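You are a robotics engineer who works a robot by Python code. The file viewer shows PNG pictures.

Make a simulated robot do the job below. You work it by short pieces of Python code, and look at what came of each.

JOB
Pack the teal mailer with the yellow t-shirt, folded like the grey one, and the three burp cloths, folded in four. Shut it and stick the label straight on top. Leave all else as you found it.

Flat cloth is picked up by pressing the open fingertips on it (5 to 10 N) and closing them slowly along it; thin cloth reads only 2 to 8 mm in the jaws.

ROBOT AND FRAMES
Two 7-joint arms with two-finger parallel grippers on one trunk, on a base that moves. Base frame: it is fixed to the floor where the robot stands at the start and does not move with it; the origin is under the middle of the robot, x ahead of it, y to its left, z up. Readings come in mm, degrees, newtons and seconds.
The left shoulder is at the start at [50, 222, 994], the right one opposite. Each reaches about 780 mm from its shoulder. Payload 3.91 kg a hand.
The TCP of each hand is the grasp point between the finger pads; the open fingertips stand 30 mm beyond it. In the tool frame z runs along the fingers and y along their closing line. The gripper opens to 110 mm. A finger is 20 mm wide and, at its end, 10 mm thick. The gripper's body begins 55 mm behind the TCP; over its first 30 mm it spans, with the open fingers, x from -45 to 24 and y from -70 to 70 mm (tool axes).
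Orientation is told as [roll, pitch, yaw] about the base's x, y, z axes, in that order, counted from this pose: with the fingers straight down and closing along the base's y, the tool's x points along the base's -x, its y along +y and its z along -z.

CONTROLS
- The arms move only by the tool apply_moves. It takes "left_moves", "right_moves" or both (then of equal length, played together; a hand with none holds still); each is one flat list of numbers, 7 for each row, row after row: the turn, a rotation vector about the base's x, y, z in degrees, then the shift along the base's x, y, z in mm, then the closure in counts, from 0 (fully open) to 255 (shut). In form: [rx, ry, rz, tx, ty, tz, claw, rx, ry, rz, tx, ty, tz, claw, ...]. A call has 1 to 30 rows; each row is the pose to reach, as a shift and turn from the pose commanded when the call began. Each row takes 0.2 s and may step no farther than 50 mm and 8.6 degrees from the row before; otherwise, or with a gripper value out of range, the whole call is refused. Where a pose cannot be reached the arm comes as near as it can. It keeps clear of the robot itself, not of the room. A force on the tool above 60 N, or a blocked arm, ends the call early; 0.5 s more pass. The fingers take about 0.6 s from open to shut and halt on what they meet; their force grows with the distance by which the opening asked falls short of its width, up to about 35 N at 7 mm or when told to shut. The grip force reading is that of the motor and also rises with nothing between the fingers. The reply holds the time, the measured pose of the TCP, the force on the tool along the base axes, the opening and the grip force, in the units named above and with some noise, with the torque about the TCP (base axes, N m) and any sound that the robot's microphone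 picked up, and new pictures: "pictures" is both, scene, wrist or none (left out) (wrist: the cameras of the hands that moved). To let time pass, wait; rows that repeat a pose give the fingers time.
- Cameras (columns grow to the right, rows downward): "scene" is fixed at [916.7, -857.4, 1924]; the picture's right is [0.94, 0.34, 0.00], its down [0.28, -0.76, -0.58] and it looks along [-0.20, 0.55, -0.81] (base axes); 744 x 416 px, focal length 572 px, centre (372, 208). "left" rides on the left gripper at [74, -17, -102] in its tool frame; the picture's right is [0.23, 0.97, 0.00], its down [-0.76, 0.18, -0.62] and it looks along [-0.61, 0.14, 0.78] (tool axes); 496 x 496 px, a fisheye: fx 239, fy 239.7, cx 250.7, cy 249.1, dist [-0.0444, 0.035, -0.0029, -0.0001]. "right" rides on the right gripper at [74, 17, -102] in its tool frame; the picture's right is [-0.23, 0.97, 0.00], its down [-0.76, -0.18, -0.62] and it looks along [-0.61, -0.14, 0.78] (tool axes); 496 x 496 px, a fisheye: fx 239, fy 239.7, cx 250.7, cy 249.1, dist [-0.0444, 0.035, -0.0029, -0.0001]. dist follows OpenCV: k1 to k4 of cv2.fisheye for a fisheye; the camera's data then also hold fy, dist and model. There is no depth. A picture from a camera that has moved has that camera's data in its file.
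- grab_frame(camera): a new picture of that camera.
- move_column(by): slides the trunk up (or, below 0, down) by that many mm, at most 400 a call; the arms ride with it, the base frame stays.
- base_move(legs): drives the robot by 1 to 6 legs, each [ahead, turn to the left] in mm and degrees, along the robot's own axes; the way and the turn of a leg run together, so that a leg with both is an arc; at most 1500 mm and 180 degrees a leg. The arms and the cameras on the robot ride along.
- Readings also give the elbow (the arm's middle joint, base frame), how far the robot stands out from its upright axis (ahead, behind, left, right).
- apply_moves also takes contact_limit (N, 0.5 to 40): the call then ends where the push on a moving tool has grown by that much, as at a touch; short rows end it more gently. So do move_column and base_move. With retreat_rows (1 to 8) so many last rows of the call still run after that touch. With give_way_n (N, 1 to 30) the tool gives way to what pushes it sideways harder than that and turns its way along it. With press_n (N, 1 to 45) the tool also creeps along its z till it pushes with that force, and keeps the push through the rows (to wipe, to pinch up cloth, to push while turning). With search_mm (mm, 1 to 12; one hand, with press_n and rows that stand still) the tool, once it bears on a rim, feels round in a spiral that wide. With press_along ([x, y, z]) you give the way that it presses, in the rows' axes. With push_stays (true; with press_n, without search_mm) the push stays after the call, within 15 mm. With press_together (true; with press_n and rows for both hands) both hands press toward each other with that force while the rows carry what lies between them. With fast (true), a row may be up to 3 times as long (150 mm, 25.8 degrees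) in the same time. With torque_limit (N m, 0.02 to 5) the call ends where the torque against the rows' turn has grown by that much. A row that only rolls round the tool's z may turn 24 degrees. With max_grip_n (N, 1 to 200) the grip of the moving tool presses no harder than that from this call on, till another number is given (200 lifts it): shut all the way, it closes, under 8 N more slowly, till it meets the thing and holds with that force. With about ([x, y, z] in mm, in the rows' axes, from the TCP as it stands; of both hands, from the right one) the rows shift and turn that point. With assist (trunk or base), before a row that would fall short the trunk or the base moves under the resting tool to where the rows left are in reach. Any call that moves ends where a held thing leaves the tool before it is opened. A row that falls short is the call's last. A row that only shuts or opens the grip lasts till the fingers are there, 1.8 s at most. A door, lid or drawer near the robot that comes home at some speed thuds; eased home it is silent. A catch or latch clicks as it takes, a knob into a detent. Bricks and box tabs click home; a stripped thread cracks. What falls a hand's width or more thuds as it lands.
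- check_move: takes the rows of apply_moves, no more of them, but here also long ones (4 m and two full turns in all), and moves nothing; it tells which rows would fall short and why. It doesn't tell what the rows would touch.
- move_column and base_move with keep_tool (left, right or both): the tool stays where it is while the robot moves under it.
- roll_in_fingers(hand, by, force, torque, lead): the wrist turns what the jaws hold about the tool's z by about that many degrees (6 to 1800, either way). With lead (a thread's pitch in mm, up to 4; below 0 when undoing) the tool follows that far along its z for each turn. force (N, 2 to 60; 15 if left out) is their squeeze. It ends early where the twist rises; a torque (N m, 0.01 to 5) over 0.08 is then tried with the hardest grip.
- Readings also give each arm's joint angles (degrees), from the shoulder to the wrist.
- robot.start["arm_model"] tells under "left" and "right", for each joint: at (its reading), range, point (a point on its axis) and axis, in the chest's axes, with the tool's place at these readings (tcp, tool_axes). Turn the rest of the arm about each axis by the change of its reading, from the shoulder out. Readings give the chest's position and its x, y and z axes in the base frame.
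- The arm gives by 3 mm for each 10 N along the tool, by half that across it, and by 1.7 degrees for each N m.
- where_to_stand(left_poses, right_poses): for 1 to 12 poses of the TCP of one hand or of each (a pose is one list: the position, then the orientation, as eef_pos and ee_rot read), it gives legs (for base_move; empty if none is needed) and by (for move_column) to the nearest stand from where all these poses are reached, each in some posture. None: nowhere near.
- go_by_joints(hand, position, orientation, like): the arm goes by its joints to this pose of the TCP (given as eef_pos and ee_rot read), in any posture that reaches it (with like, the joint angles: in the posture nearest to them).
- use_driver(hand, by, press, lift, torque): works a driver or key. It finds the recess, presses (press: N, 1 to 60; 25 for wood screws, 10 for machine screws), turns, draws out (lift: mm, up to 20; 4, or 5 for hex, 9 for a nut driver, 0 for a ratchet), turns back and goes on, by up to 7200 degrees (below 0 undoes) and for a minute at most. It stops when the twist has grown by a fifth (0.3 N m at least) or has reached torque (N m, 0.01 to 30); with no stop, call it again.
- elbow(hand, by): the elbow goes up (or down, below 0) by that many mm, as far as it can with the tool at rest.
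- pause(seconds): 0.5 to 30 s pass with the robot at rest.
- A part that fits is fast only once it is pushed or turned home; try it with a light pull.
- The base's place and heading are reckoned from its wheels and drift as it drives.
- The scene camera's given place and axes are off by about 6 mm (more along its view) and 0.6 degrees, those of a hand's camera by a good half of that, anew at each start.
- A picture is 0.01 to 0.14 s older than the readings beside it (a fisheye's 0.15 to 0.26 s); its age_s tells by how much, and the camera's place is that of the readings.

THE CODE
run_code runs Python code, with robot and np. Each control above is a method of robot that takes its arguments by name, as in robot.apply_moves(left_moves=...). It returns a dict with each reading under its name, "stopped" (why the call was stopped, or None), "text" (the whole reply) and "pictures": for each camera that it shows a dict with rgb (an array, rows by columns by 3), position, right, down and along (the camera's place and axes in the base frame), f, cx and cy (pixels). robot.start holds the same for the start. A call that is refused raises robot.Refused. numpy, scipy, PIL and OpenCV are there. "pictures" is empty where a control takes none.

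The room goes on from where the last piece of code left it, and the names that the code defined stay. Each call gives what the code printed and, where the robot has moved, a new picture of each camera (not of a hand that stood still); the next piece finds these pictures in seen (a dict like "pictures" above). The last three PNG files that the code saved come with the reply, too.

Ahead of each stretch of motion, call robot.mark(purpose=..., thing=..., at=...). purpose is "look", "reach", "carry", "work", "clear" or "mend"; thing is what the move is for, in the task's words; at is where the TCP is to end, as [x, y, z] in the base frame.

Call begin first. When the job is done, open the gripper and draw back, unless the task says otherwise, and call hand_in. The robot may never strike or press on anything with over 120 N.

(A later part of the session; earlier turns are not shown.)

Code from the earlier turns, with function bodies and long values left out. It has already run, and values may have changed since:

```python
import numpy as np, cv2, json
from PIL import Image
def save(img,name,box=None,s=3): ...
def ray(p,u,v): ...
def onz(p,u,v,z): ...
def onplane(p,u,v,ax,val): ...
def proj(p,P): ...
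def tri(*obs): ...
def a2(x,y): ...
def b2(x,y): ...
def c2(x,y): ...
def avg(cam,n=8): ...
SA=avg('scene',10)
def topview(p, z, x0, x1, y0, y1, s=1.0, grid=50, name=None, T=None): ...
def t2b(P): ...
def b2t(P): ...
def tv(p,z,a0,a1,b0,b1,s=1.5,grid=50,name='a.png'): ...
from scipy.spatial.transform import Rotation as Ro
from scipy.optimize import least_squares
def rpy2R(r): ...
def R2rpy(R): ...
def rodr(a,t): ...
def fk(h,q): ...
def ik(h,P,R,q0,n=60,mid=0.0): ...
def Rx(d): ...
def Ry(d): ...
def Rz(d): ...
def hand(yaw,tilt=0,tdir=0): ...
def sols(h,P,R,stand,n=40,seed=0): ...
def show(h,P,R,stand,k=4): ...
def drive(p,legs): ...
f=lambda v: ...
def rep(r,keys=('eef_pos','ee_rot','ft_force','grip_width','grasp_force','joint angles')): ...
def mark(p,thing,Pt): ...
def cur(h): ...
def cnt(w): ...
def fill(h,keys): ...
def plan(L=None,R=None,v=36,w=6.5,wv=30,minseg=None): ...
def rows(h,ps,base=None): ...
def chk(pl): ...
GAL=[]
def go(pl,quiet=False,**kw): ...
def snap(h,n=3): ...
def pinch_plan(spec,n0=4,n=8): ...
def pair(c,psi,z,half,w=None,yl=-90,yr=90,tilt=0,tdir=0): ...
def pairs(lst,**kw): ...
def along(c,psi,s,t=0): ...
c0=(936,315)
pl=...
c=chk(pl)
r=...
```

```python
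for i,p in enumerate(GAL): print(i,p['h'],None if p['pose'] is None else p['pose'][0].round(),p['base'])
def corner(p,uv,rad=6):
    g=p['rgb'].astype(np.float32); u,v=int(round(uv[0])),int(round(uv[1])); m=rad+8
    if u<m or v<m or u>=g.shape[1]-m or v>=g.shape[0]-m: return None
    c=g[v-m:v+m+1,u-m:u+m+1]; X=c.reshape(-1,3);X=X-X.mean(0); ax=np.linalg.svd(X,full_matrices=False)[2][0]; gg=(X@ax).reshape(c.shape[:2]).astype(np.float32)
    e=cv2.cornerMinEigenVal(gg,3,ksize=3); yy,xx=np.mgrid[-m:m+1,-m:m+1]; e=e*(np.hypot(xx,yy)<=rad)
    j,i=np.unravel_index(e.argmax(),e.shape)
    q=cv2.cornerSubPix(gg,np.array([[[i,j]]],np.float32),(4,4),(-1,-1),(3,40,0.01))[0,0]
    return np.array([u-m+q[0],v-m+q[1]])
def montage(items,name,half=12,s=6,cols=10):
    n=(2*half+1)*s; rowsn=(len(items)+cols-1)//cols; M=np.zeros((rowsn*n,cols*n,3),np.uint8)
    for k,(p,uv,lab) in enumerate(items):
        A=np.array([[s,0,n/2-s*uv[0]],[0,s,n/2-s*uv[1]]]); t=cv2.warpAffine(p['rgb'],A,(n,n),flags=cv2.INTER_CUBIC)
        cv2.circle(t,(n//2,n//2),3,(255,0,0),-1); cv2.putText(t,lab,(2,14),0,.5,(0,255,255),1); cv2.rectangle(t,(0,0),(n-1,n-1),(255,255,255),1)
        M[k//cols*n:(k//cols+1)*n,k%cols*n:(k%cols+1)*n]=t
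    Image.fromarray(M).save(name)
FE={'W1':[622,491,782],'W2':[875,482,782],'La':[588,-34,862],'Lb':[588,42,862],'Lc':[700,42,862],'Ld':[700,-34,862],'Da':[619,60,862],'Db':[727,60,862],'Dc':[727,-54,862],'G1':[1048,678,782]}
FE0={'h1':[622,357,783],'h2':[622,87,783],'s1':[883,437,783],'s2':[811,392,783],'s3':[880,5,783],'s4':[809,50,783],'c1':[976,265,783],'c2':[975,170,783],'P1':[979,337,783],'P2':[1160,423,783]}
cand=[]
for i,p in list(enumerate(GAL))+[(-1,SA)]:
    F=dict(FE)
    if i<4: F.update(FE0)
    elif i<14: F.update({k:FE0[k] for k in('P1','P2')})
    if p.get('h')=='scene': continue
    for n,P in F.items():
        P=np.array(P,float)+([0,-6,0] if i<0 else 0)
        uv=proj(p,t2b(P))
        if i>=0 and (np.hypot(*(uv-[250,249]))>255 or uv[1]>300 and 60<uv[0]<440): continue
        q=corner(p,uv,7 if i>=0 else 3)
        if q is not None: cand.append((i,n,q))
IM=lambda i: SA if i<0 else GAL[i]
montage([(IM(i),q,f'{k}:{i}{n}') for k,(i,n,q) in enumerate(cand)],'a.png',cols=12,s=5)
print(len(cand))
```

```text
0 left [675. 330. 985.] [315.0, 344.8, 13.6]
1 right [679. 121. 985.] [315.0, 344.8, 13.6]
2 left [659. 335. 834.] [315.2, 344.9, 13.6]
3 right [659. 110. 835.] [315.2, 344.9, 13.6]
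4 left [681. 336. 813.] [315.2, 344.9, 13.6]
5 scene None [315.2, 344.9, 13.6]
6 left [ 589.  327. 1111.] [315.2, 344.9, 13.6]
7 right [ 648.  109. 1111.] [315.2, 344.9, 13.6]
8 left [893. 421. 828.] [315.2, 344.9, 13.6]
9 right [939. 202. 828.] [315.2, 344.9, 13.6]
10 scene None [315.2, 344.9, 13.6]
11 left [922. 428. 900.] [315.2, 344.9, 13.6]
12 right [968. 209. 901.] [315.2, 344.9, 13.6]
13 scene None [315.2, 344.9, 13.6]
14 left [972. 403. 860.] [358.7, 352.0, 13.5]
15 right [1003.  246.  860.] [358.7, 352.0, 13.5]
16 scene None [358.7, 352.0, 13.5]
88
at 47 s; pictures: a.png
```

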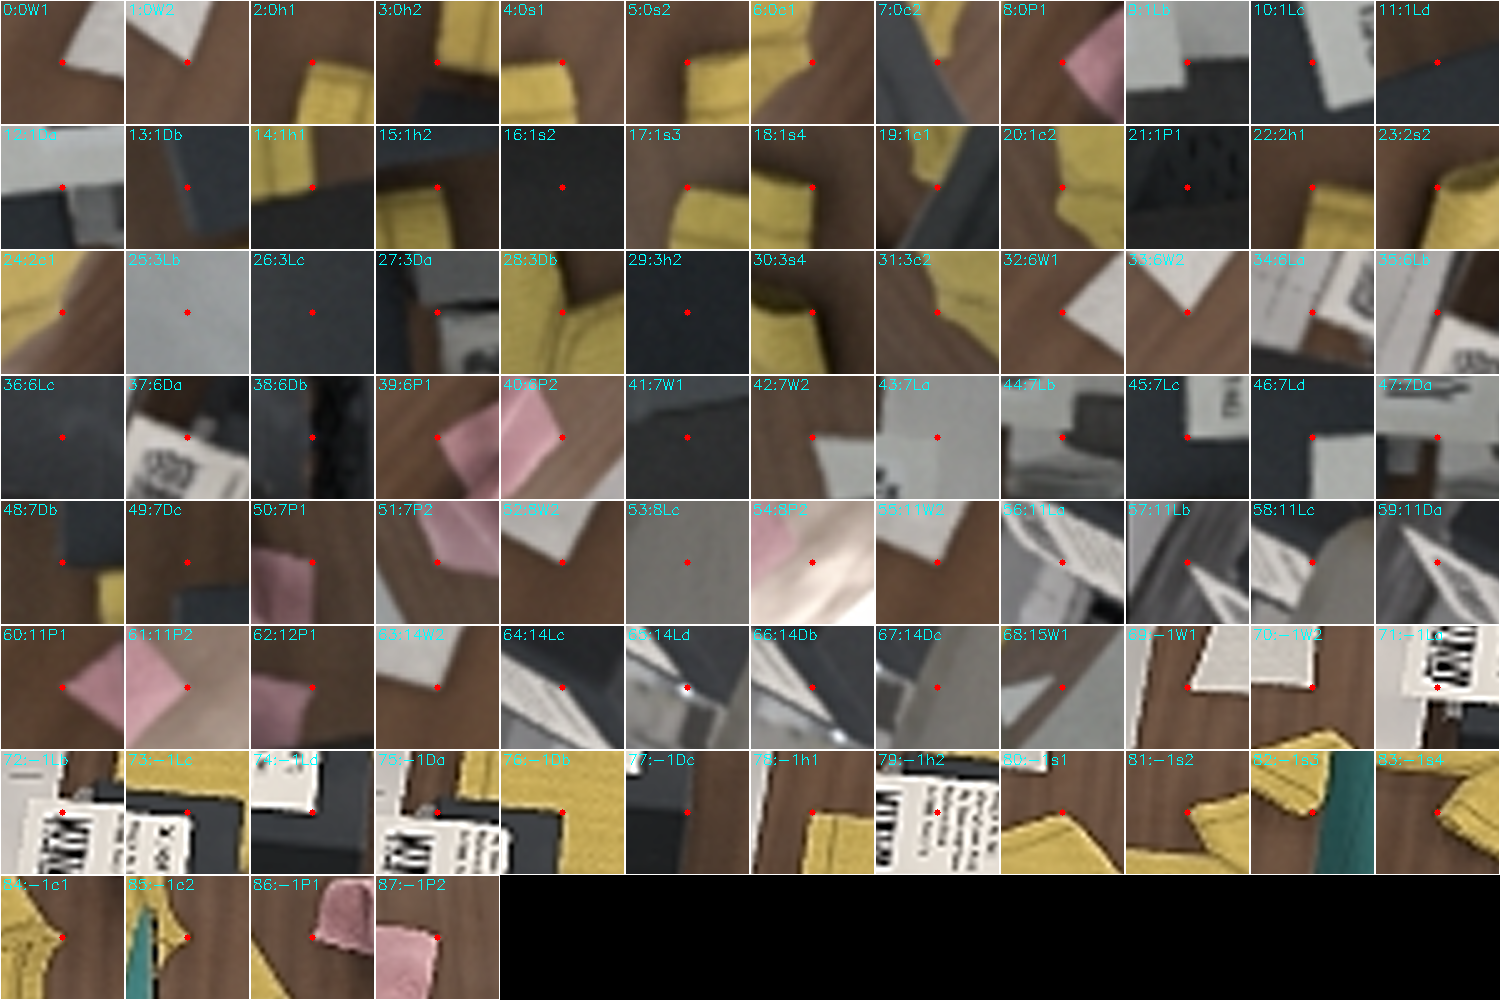

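```python
good=[0,1,2,3,4,5,6,8,18,22,23,32,33,39,40,42,45,46,50,52,55,60,61,62,69,70,73,74,78,80,81,82,83,84,85,86,87,76]
obs=[cand[k] for k in good]
man=[(1,'Lc',(540/2.5,262/2.5)),(1,'Ld',(495/2.5,85/2.5)),(1,'Lb',(832/2.5,218/2.5)),(1,'La',(803/2.5,38/2.5)),(1,'Db',(490/2.5,326/2.5)),(1,'h2',(724/2.5,296/2.5)),(1,'s3',(233/2.5,292/2.5)),(1,'c2',(236/2.5,556/2.5)),
 (3,'Lc',(129,171)),(3,'Db',(107,221)),(7,'Lb',(294.5,104.5)),(7,'Db',(199,115)),(-1,'La',a2(180,660)),(-1,'Lb',a2(196,555))]
mm=[]
for i,n,uv in man:
    q=corner(IM(i),uv,2); 
    if q is None or np.hypot(*(q-uv))>2.5: q=np.array(uv)-.5
    mm.append((i,n,q))
obs+=mm
montage([(IM(i),q,f'{i}{n}') for i,n,q in mm],'a.png',cols=7,s=6)
def crop(p,box,s): return np.array(Image.fromarray(p['rgb']).crop(box).resize(((box[2]-box[0])*s,(box[3]-box[1])*s),Image.BICUBIC))
Image.fromarray(np.vstack([np.hstack([crop(GAL[14],(220,190,290,260),7),crop(GAL[0],(130,170,200,240),7),crop(GAL[0],(300,210,370,280),7)]),np.hstack([crop(GAL[15],(210,180,280,250),7),crop(GAL[1],(130,200,200,270),7),crop(GAL[1],(310,160,380,230),7)])])).save('b.png')
```

```text
at 47 s; pictures: a.png, b.png
```

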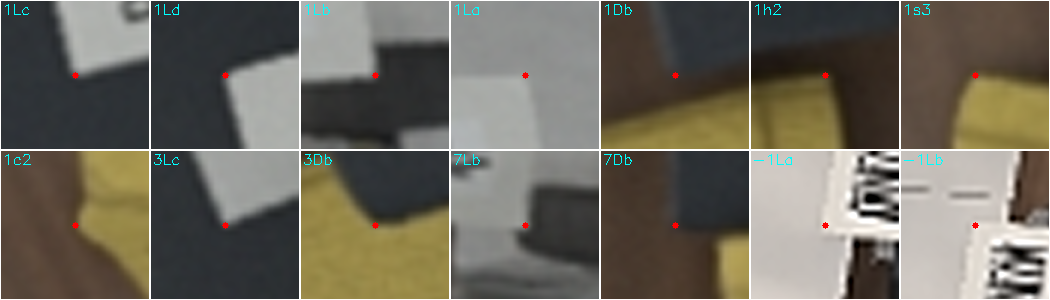

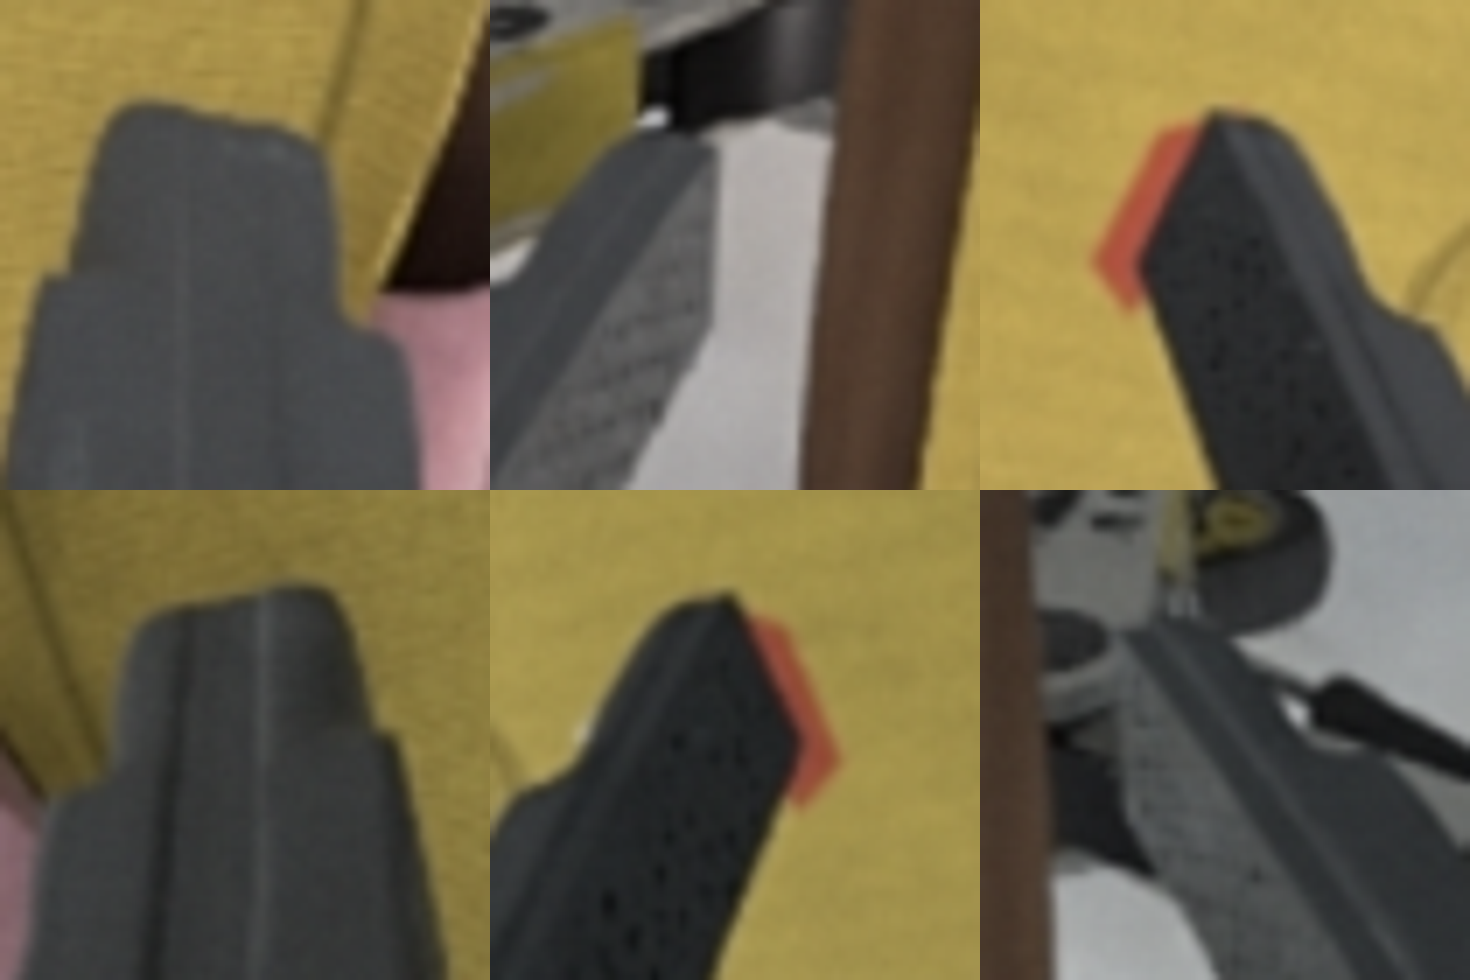

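```python
FT={'left':[((1,0),(252.1,205.9)),((1,-55),(162.1,190.6)),((-1,-55),(161.2,216.6)),((1,55),(333.1,224.9)),((-1,55),(322.4,247.4))],
    'right':[((1,0),(242.6,194.9)),((1,-55),(164.2,214.1)),((-1,-55),(173.8,235.5)),((1,55),(328.4,180.2)),((-1,55),(329.8,205.2))]}
CAL={'left':np.zeros(6),'right':np.zeros(6),'scene':np.zeros(6)}
def corr(p,h,x=None):
    x=CAL[h] if x is None else x
    M=np.stack([p['right'],p['down'],p['along']],1); q=dict(p)
    M2=M@Ro.from_rotvec(np.radians(x[:3])).as_matrix()
    q['right'],q['down'],q['along']=M2.T; q['position']=np.array(p['position'])+M@x[3:6]; return q
# table edge points
def edgepts(p,a,bs,z=781):
    out=[];g=p['rgb'].astype(np.float32).sum(2)
    for b in bs:
        aa=np.arange(a-22,a+22,0.5);uv=proj(p,t2b(np.stack([aa,0*aa+b,0*aa+z],1))).astype(np.float32)
        if uv.min()<3 or uv[:,0].max()>g.shape[1]-3 or uv[:,1].max()>g.shape[0]-3: continue
        pr=cv2.remap(g,uv[None,:,0],uv[None,:,1],cv2.INTER_LINEAR)[0]; d=np.abs(np.gradient(cv2.GaussianBlur(pr[None],(0,0),2)[0])); k=d.argmax()
        if abs(pr[:6].mean()-pr[-6:].mean())>180: out.append(uv[k])
    return out
EP=[(6,e) for e in edgepts(GAL[6],592,[420,480,540,600])]+[(0,e) for e in edgepts(GAL[0],592,[150,200,440,480])]+[(1,e) for e in edgepts(GAL[1],597,[230,280,320])]+[(7,e) for e in edgepts(GAL[7],597,[-200,-150,-100,200])]+[(2,e) for e in edgepts(GAL[2],594,[330,400,430])]+[(-1,e) for e in edgepts(SA,592,[-500,-300,-150,300,500])]
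names=sorted({n for _,n,_ in obs}); ALL={**FE,**FE0}
def hof(i): return 'scene' if i<0 else GAL[i]['h']
def res(x,ret=False):
    C={'left':x[:6],'right':x[6:12],'scene':x[12:18]};fx,zt,ea,es=x[18:22];Pn=dict(zip(names,x[22:].reshape(-1,3)));r=[]
    cp={i:corr(IM(i),hof(i),C[hof(i)]) for i in {o[0] for o in obs}|{e[0] for e in EP}|{0,1}}
    for i,n,uv in obs: r+=list((proj(cp[i],t2b(Pn[n]))-uv)/0.8)
    for i,uv in EP:
        P=b2t(onz(cp[i],uv[0],uv[1],zt-1)); r.append((P[0]-ea-es*P[1]/1000)/1.0)
    for h,i in(('left',0),('right',1)):
        P0,R0=GAL[i]['pose']
        for (sx,y),uv in FT[h]: r+=list((proj(cp[i],t2b(P0+R0@[sx*fx,y,30]))-uv)/0.8)
    for n in names:
        if n[0] in 'Whsc': r.append((Pn[n][2]-zt-(1 if n[0]=='W' else 2.5))/1.5)
    r+=[(Pn['Lc'][2]-Pn['Ld'][2])/.5,(Pn['La'][2]-Pn['Lb'][2])/.5,(zt-781)/1]
    for h in('left','right'): r+=list(C[h][:3]/0.5)+list(C[h][3:]/3)
    r+=list(C['scene'][:3]/0.8)+list(C['scene'][3:]/10)
    return np.array(r)
x0=np.r_[np.zeros(18),10,781,593,0,np.array([ALL[n] for n in names],float).ravel()]
fit=least_squares(res,x0,loss='soft_l1');x=fit.x
print(x[:18].reshape(3,6).round(2),x[18:22].round(1),len(EP));print({n:v.round(1).tolist() for n,v in zip(names,x[22:].reshape(-1,3))})
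rr=res(x);print('rms',np.sqrt((rr**2).mean()),[(obs[k//2][:2],round(rr[k],1)) for k in range(2*len(obs)) if abs(rr[k])>1.5],rr[2*len(obs):2*len(obs)+len(EP)+20].round(1))
```

```text
[[  0.02   0.61   0.14   0.1   -4.53   3.94]
 [ -0.13   0.29  -0.23   2.43   4.03  -1.29]
 [  0.33   0.44   0.25 -11.24   3.14   4.34]] [  9.3 779.5 591.1   7.6] 17
{'Db': [724.5, 76.3, 847.3], 'La': [584.2, -20.0, 854.5], 'Lb': [584.1, 54.5, 854.4], 'Lc': [697.5, 55.5, 851.0], 'Ld': [698.0, -21.1, 851.0], 'P1': [981.2, 343.3, 780.9], 'P2': [1164.4, 428.3, 780.6], 'W1': [623.9, 494.8, 780.7], 'W2': [876.3, 484.9, 780.2], 'c1': [979.4, 269.9, 781.9], 'c2': [978.2, 176.1, 781.8], 'h1': [625.1, 360.5, 781.5], 'h2': [622.3, 93.0, 782.0], 's1': [885.6, 440.2, 782.4], 's2': [813.2, 394.6, 782.5], 's3': [883.5, 9.1, 781.2], 's4': [810.6, 56.0, 782.1]}
rms 0.6348056903050536 [((-1, 'Lc'), np.float64(1.7)), ((-1, 's3'), np.float64(-2.5)), ((-1, 'Lb'), np.float64(-1.6))] [-0.9 -0.1 -4.3  0.   0.1 -0.   0.4  0.9  0.1  0.   0.1  2.  -0.5  0.4
 -0.1 -0.2 -0.3 -0.3  0.6  0.6 -0.2  0.3 -0.1 -0.1  0.1 -0.2 -0.7 -0.4
  0.3  0.1 -0.4  0.8 -0.   0.1 -0.3  0.4  0.4]
at 47 s; pictures: none, as the robot has not moved
```

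```python
CAL={'left':x[:6].copy(),'right':x[6:12].copy(),'scene':x[12:18].copy()}
ZT=780.5
def look(h,n=3): return corr(snap(h,n),h)
def views(ps,z,a0,a1,b0,b1,s,name='a.png',grid=50):
    Image.fromarray(np.hstack([tv(p,z,a0,a1,b0,b1,s,grid,None) for p in ps])).save(name)
PL=corr(GAL[14],'left');PR=corr(GAL[15],'right');SCN=corr(GAL[16],'scene')
views([PL,PR],783,620,1120,30,540,1.6,'a.png');views([SCN],783,620,1200,30,540,1.8,'b.png')
save(PR['rgb'],'c.png',(100,100,300,280),6)
```

```text
at 47 s; pictures: a.png, b.png, c.png
```

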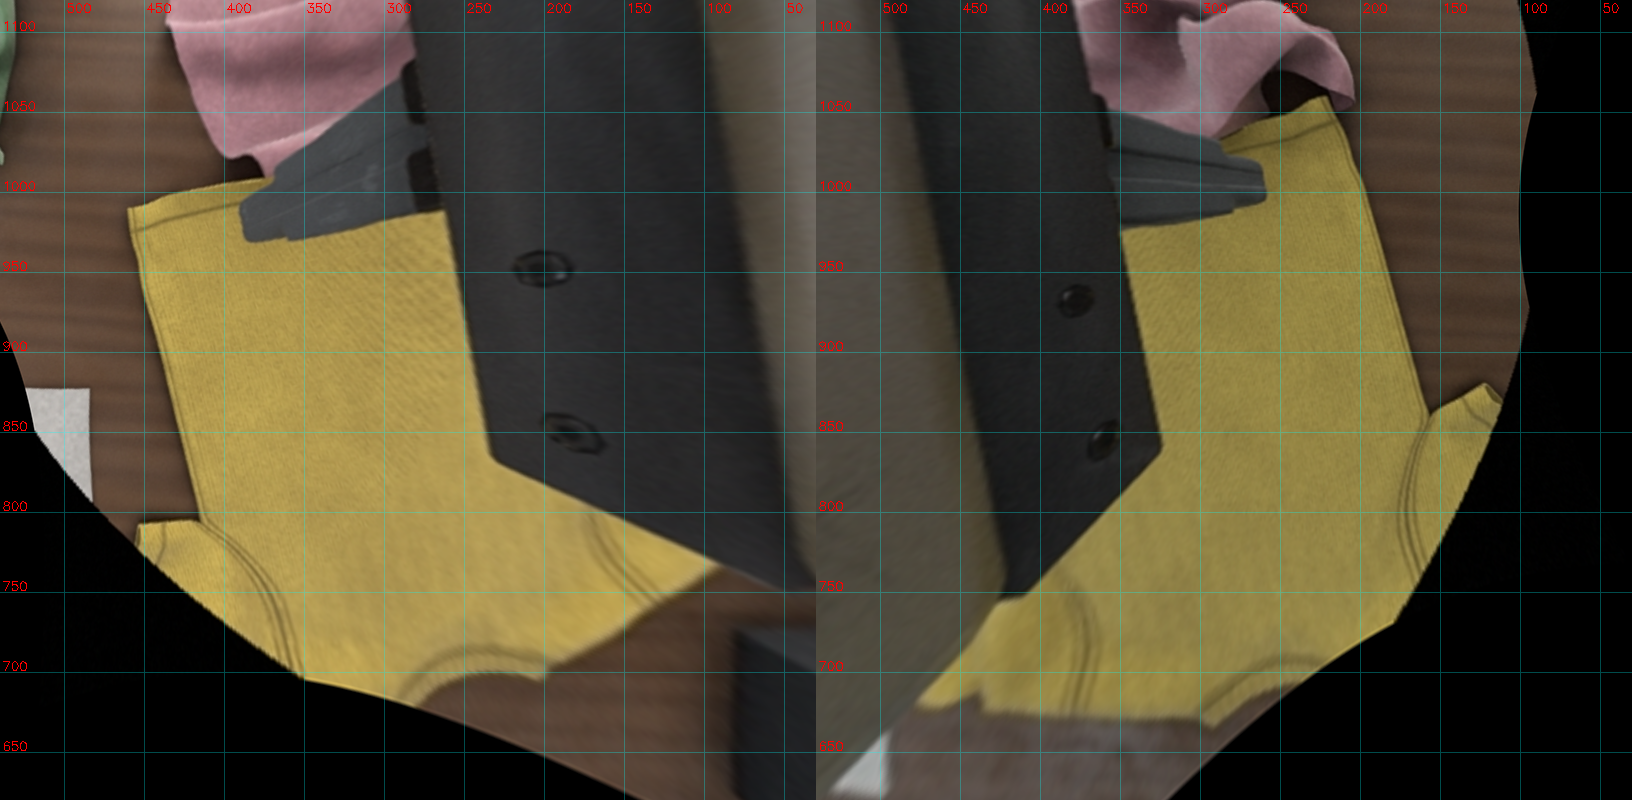

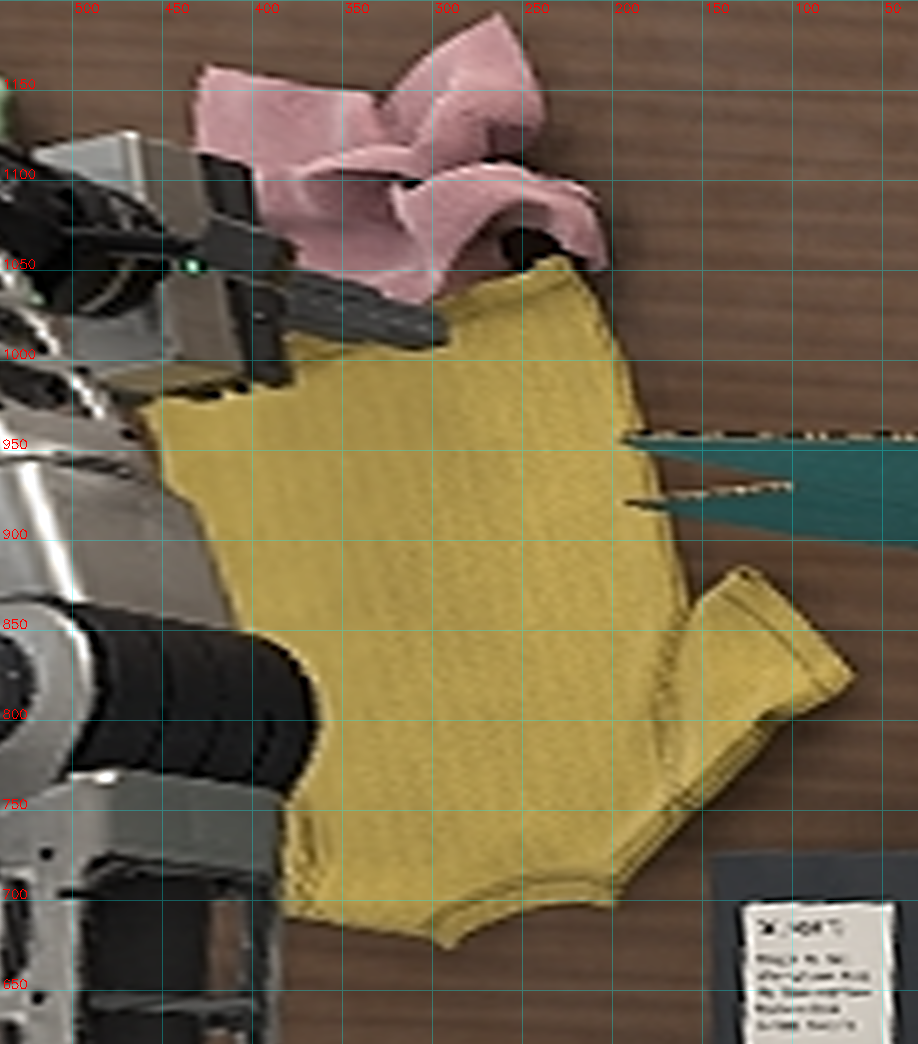

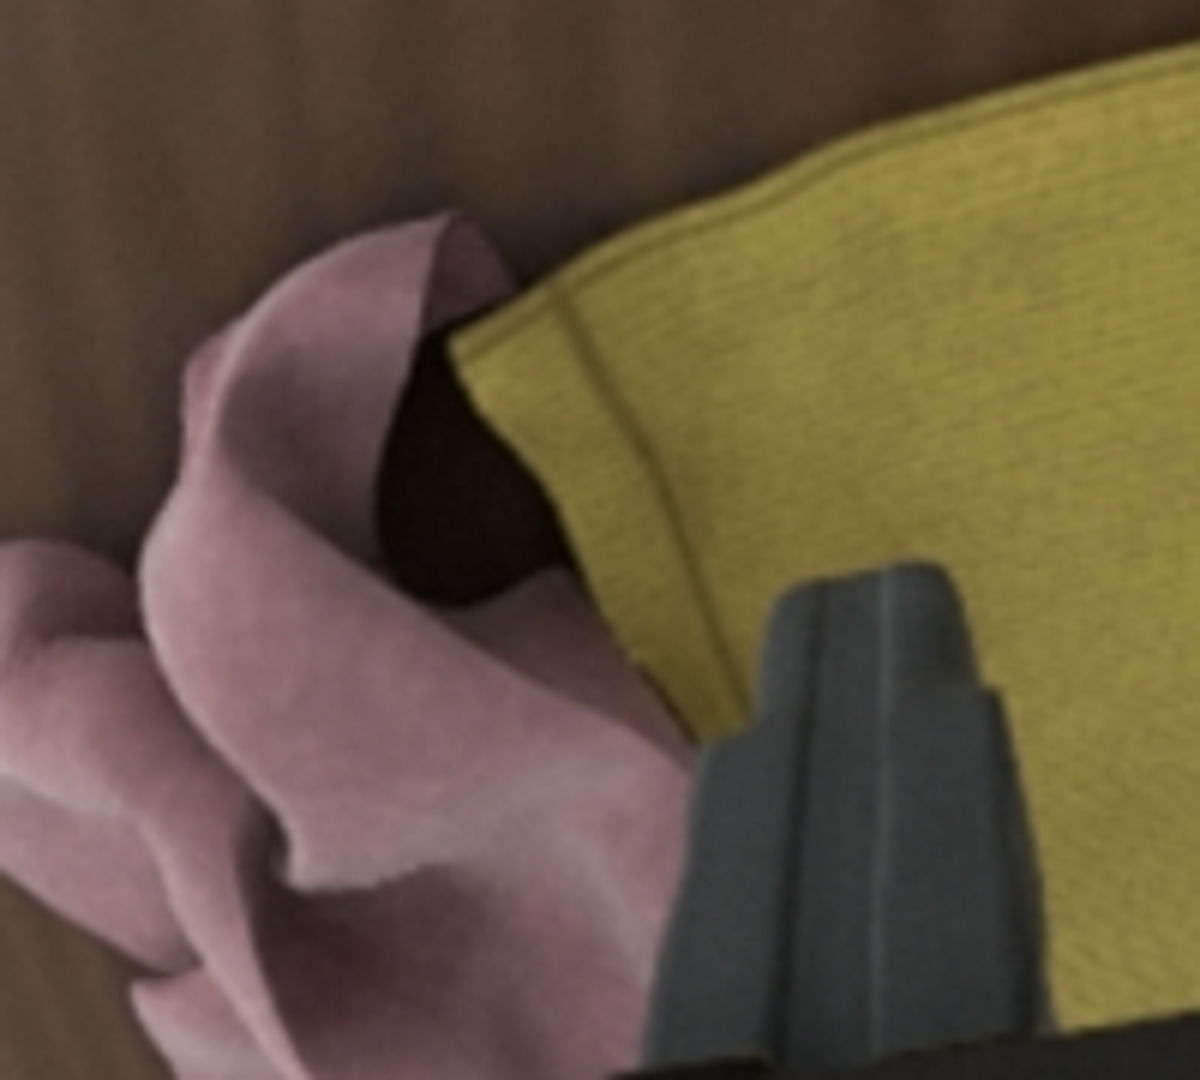

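```python
def P3(p,z): return np.array([p[0],p[1],z],float)
def dirv(d): return np.array([np.cos(np.radians(d)),np.sin(np.radians(d)),0])
mark('reach','yellow t-shirt',[841,108,812])
r=robot.base_move(legs=[[15,-13]]);rep(r)
pl=plan(L=[([995,235,875],hand(-30),26),([1000,216,850],hand(15),26)],R=[([900,110,875],hand(65),26),([841,108,850],hand(44.5),26)],w=7.5)
c=chk(pl)
if c.get('every row is in reach') is not None:
    r=go(pl);PL=look('left');PR=look('right')
    i1=tv(PL,783,880,1100,110,330,3.5,25,None);i2=tv(PR,783,730,950,10,230,3.5,25,None)
    Image.fromarray(np.hstack([i1,i2])).save('c.png')
```

```text
t 48.8 stopped None base [369.1, 354.9, 0.1] chest [370.6, 354.3, 1123.8]
   left T [1002.7  270.5  860.1] F [-0.5  1.9 -0.1] w 0.0 g 26.9 q [ 84.  21. -94.  65.  88. -82. -36.] el [ 830.  498. 1092.]
   right T [995.2 111.4 860. ] F [-4.4 -1.2  0.9] w 0.0 g 25.2 q [ 83.  -0. -92.  40.  87. -83. -60.] el [ 732.   -5. 1086.]
check 17 rows: every row is in reach
t 52.6 stopped None base [369.2, 354.9, 0.1] chest [370.7, 354.3, 1124.1]
   left T [1000.1  215.8  849.5] F [ 0.3 -1.   1.5] w 24.4 g 0.0 q [ 82.  11. -93.  55.  86. -82.  72.] el [ 828.  445. 1082.]
   right T [840.9 108.  850. ] F [-0.9  0.1  0.8] w 24.9 g 0.0 q [ 81.  26. -94.  98.  80. -83.  16.] el [ 681. -130. 1078.]
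   > left joints allow a turn about the tool's z of: [240.0, -100.0] | right joints allow a turn about the tool's z of: [160.0, -180.0]
at 53 s; pictures: scene, right, left, c.png
```

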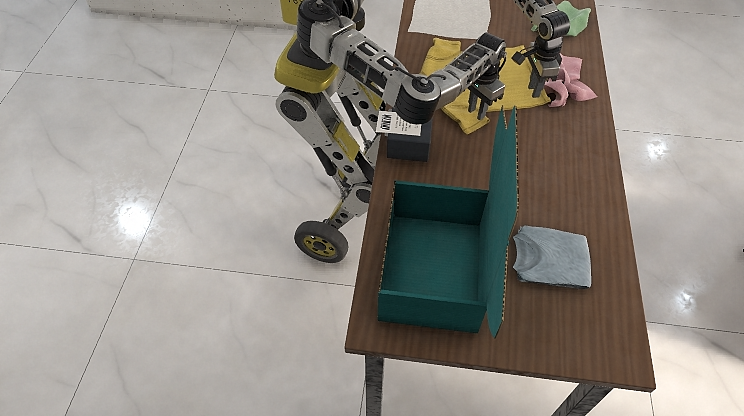

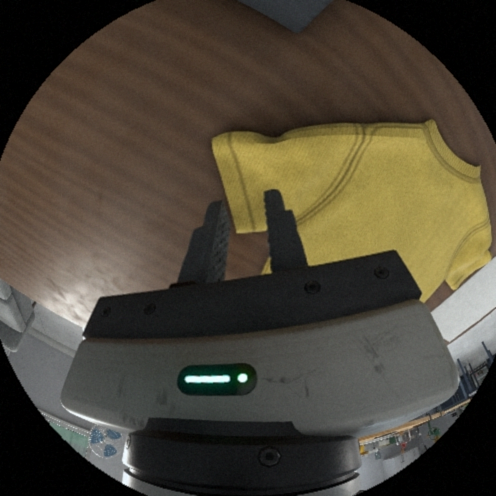

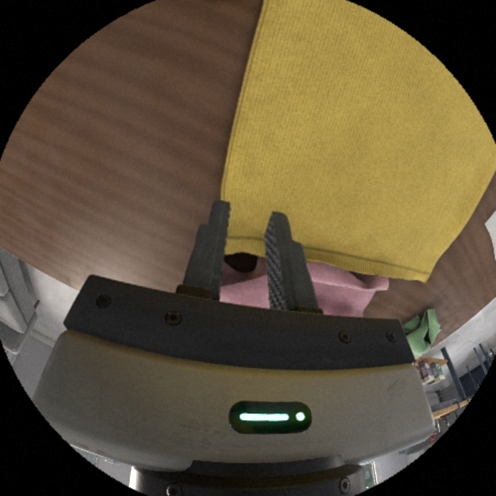

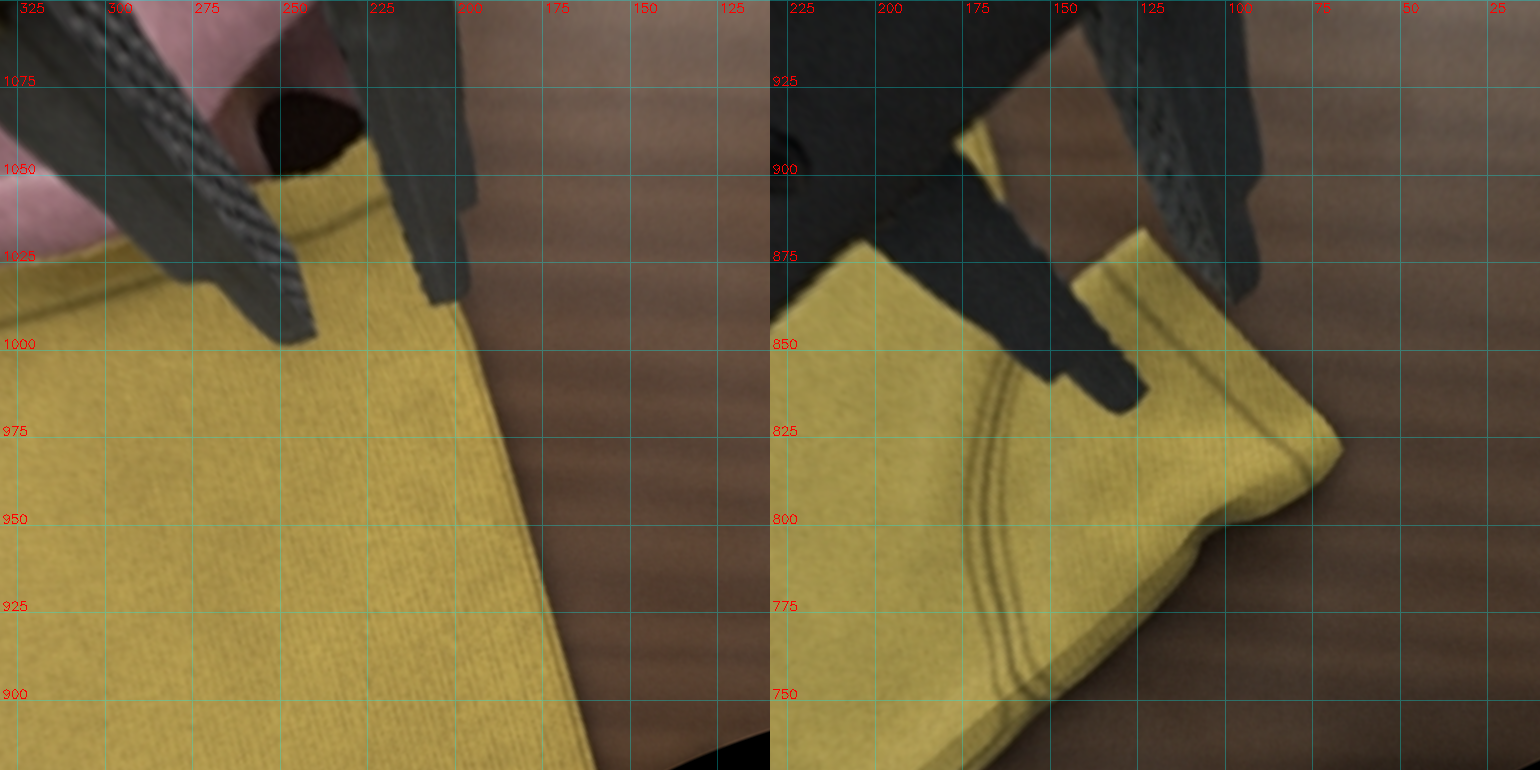

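```python
def down_pinch(tg,z=814,press=7,n0=3,n=5,zs=None):
    """tg: hand -> (xy, R, gap, inward dir or None)"""
    kw={('L' if h=='left' else 'R'):[(P3(t[0],(zs or {}).get(h,z)+14),t[1],t[2]),(P3(t[0],(zs or {}).get(h,z)),)] for h,t in tg.items()}
    r=go(plan(**kw,v=25,minseg=[1,1.2]),quiet=True)
    if r['stopped']: return r
    print('down',{h:(b2t(r[h+'_eef_pos']).round(1).tolist(),r[h+'_ft_force'][2]) for h in tg})
    pl=pinch_plan({h:(-1,np.zeros(3) if t[3] is None else np.array(t[3])*(t[2]-3)/2) for h,t in tg.items()},n0,n)
    for h in pl: pl[h].append(pl[h][-1])
    return go(pl,press_n=press)
mark('reach','yellow t-shirt',[840,108,812])
r=down_pinch({'left':((997.5,212.5),hand(17),26,dirv(107)),'right':((840.3,108.5),hand(43),26,dirv(133))})
PL=look('left');PR=look('right')
Image.fromarray(np.hstack([crop(PL,(180,140,320,280),5),crop(PR,(180,130,320,270),5)])).save('a.png')
```

```text
down {'left': ([997.4, 212.6, 814.3], 0.4), 'right': ([840.1, 108.6, 813.8], 1.6)}
t 56.0 stopped None base [369.2, 354.9, 0.1] chest [369.9, 354.2, 1124.4]
   left T [994.3 222.  812.2] F [-0.5 -2.7  5.5] w 2.2 g 34.9 q [ 78.  11. -93.  55.  83. -78.  74.] el [ 825.  449. 1061.]
   right T [833.2 116.8 812.4] F [-1.5 -1.5  6.4] w 4.5 g 6.7 q [ 77.  24. -97.  96.  77. -79.  19.] el [ 683. -122. 1061.]
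   > left joints allow a turn about the tool's z of: [240.0, -100.0] | right joints allow a turn about the tool's z of: [170.0, -190.0]
at 56 s; pictures: scene, right, left, a.png
```

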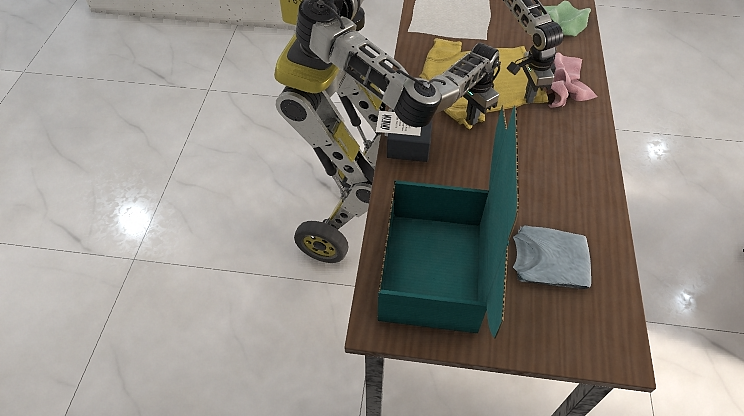

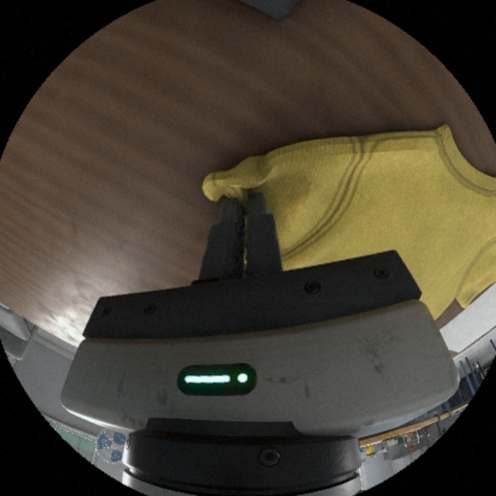

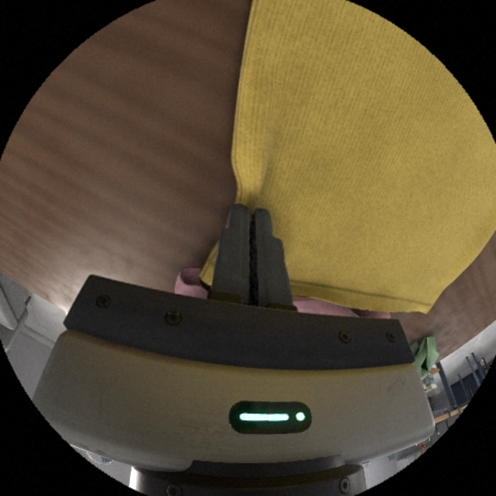

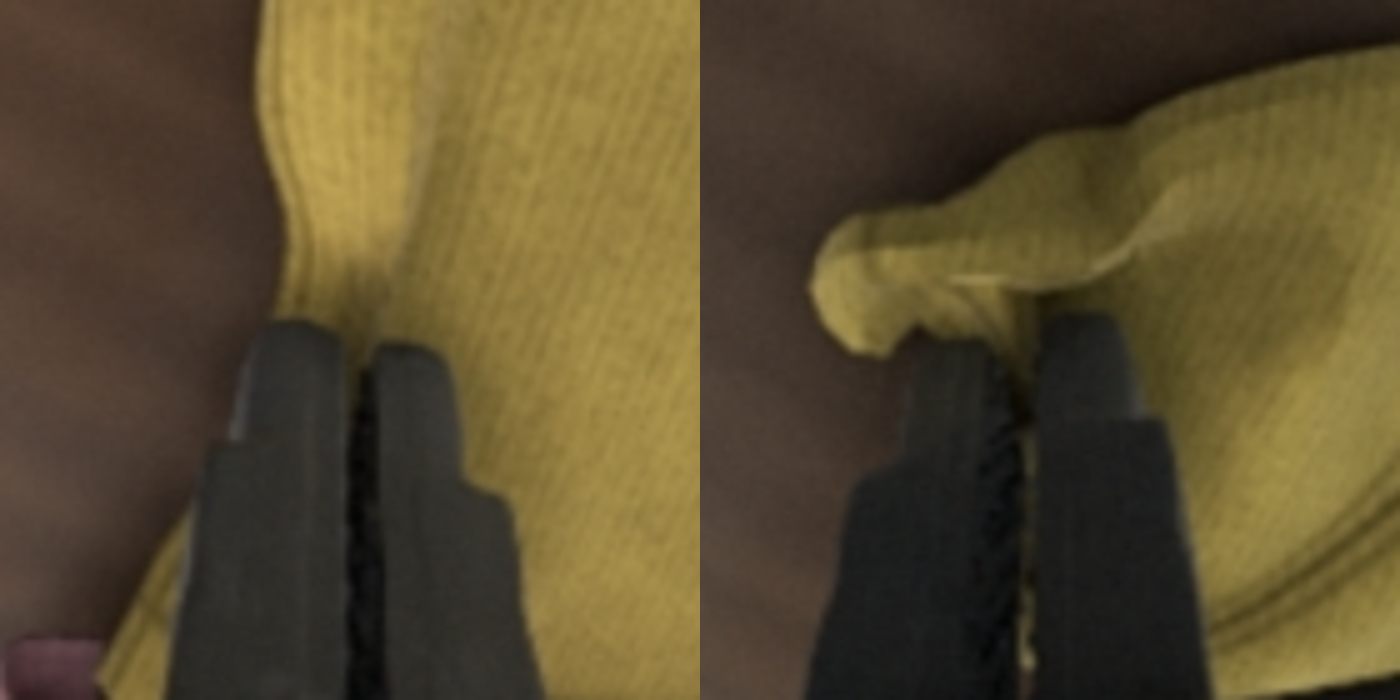

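```python
def arc(h,Pend,zend,yaw0,yaw1,hk=0.85,n=4,hmax=999):
    P0=cur(h)[0];d=np.array(Pend[:2],float)-P0[:2];rr=np.linalg.norm(d)/2;ks=[]
    for i in range(1,n+1):
        th=np.pi*i/n;f=(1-np.cos(th))/2
        ks.append((P3(P0[:2]+d*f,P0[2]+(zend-P0[2])*i/n+min(hk*rr,hmax)*np.sin(th)),hand(yaw0+(yaw1-yaw0)*i/n),0))
    return ks
C=(828,285.5);PS=15.3
pl=plan(L=arc('left',along(C,PS,143.6,-49),822,17,14,0.8),R=arc('right',along(C,PS,-39.5,10),823,43,-12,0.82),v=18,w=5)
c=chk(pl)
if c.get('every row is in reach') is not None:
    mark('work','yellow t-shirt',P3(along(C,PS,-39.5,10),823)); r=go(pl);PL=look('left');PR=look('right');SCN=look('scene')
    views([PL,PR],786,640,1080,130,500,2,'a.png');views([SCN],786,620,1120,100,540,2,'b.png')
```

```text
check 15 rows: every row is in reach
t 59.6 stopped None base [369.2, 354.9, 0.1] chest [370.5, 354.4, 1123.4]
   left T [979.5 277.4 817.9] F [-0.7 -1.3  3.1] w 2.2 g 35.1 q [ 78.  24. -93.  71.  82. -80.  75.] el [ 825.  512. 1064.]
   right T [786.7 285.2 820.1] F [-0.7 -1.7  1. ] w 4.5 g 5.7 q [ 74.  -1. -95.  91.  74. -85.  93.] el [ 723.    3. 1038.]
   > left joints allow a turn about the tool's z of: [240.0, -100.0] | right joints allow a turn about the tool's z of: [100.0, -260.0]
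at 60 s; pictures: scene, right, left, a.png, b.png
```

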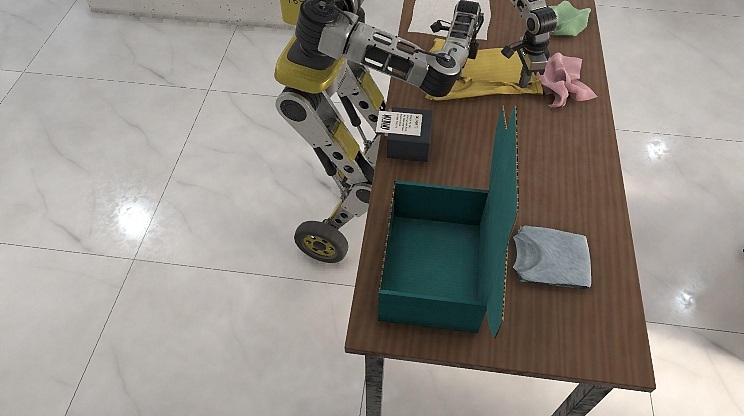

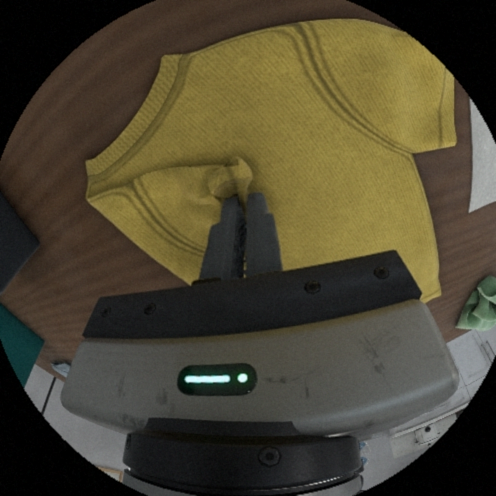

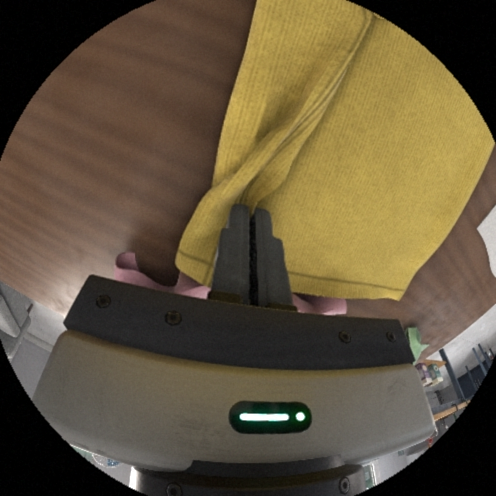

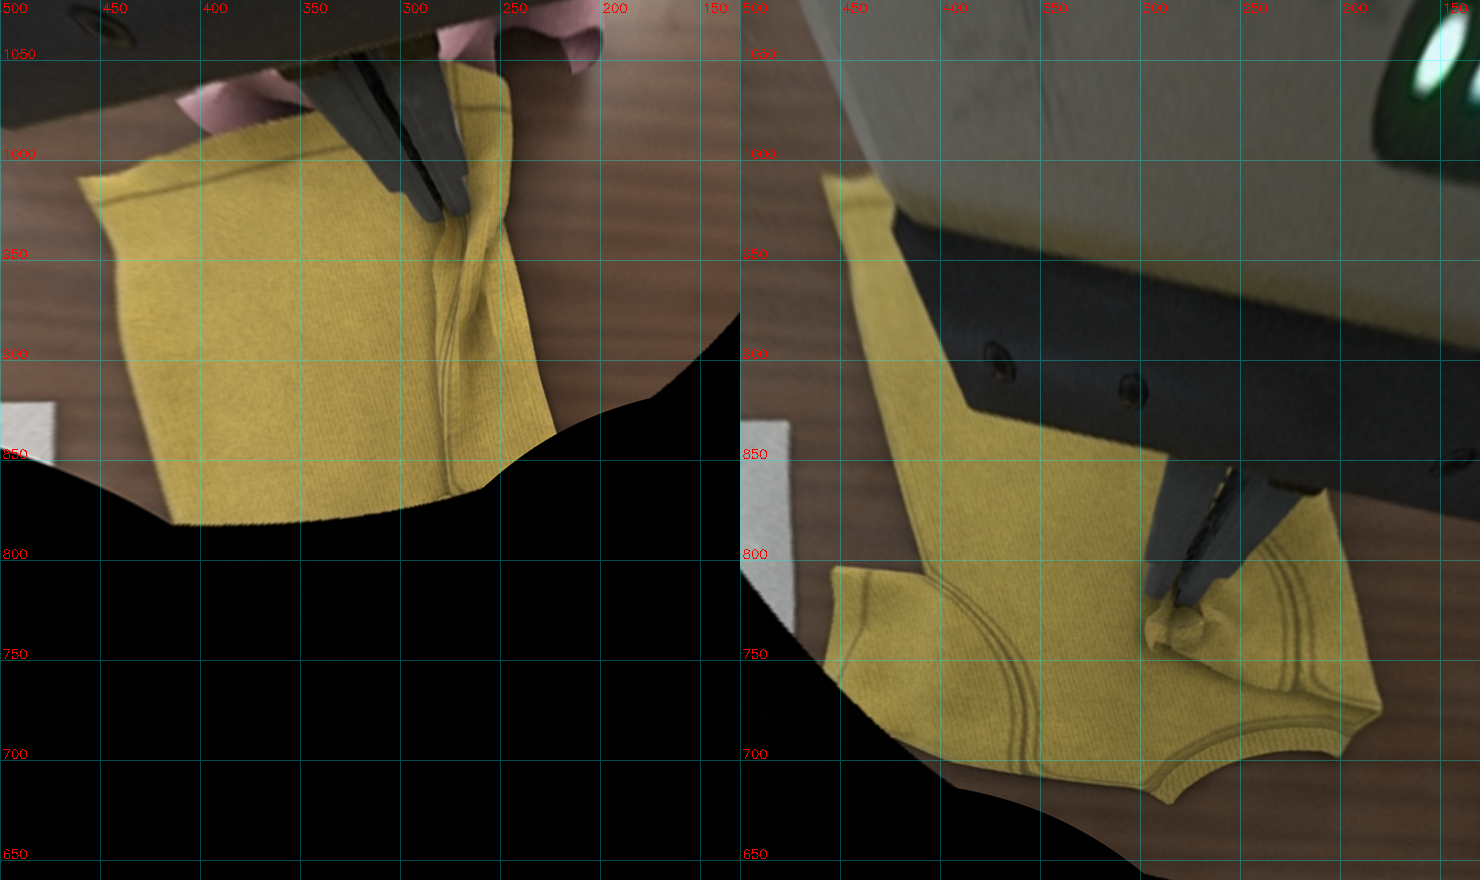

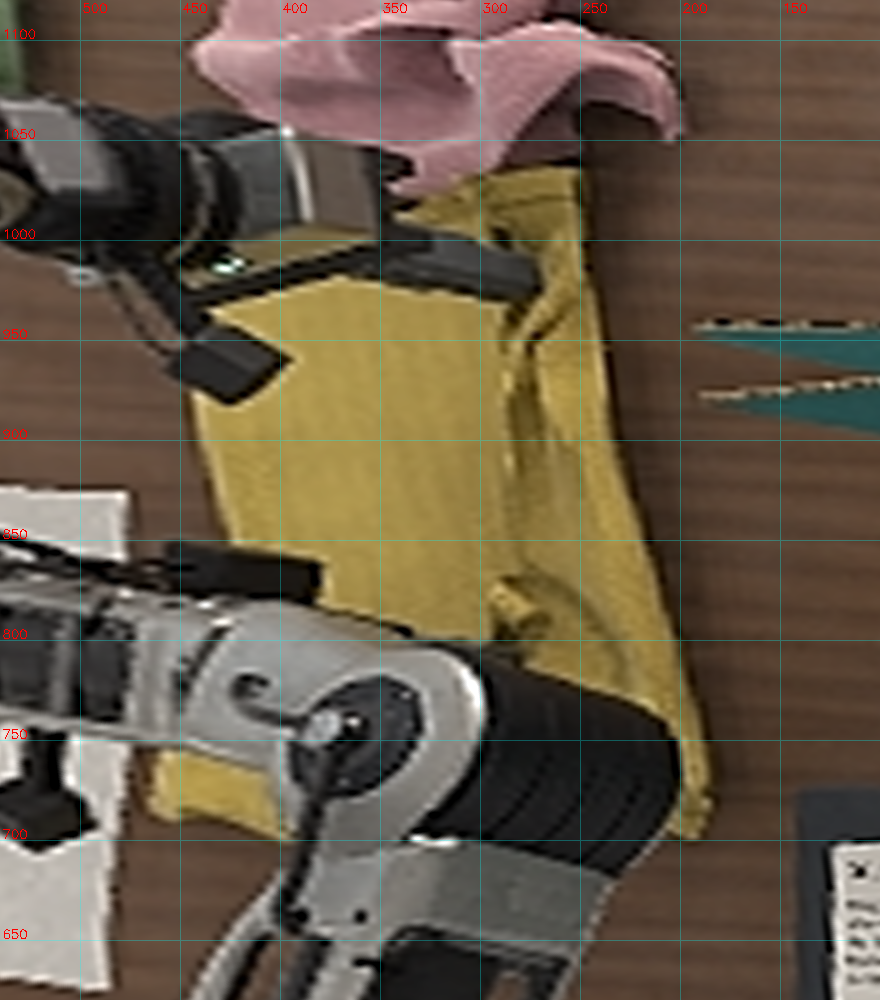

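```python
def release_keys(h,d,z,s1=12,s2=34,up=60,w=24,side=(0,0,0)):
    P=cur(h)[0].copy();P[2]=z;d=np.array(d,float);side=np.array(side,float)
    return [(P+d*s1,None,w),(P+d*s2+side,None,w),(P+d*(s2+6)+side+[0,0,up],None,w+2)]
mark('clear','yellow t-shirt',[795,325,882])
pl=plan(L=release_keys('left',dirv(105),820.5,side=dirv(15)*10),R=release_keys('right',dirv(80),822),v=14,wv=10,minseg=[2,2,1])
r=go(pl);PL=look('left');PR=look('right');SCN=look('scene')
views([PL,PR],786,640,1080,130,500,2,'a.png');views([SCN],786,620,1120,100,540,2,'b.png')
```

```text
t 62.1 stopped None base [369.2, 354.9, 0.1] chest [370.7, 354.4, 1123.9]
   left T [978.9 318.7 881. ] F [0.1 0.1 1.1] w 24.1 g 0.1 q [ 84.  32. -90.  80.  86. -86.  74.] el [ 819.  557. 1095.]
   right T [793.3 323.7 881.3] F [-0.7 -0.2 -0.5] w 24.4 g 0.0 q [ 79.  -9. -89.  86.  79. -91.  94.] el [ 733.   40. 1068.]
   > left joints allow a turn about the tool's z of: [240.0, -100.0] | right joints allow a turn about the tool's z of: [80.0, -260.0]
at 62 s; pictures: scene, right, left, a.png, b.png
```

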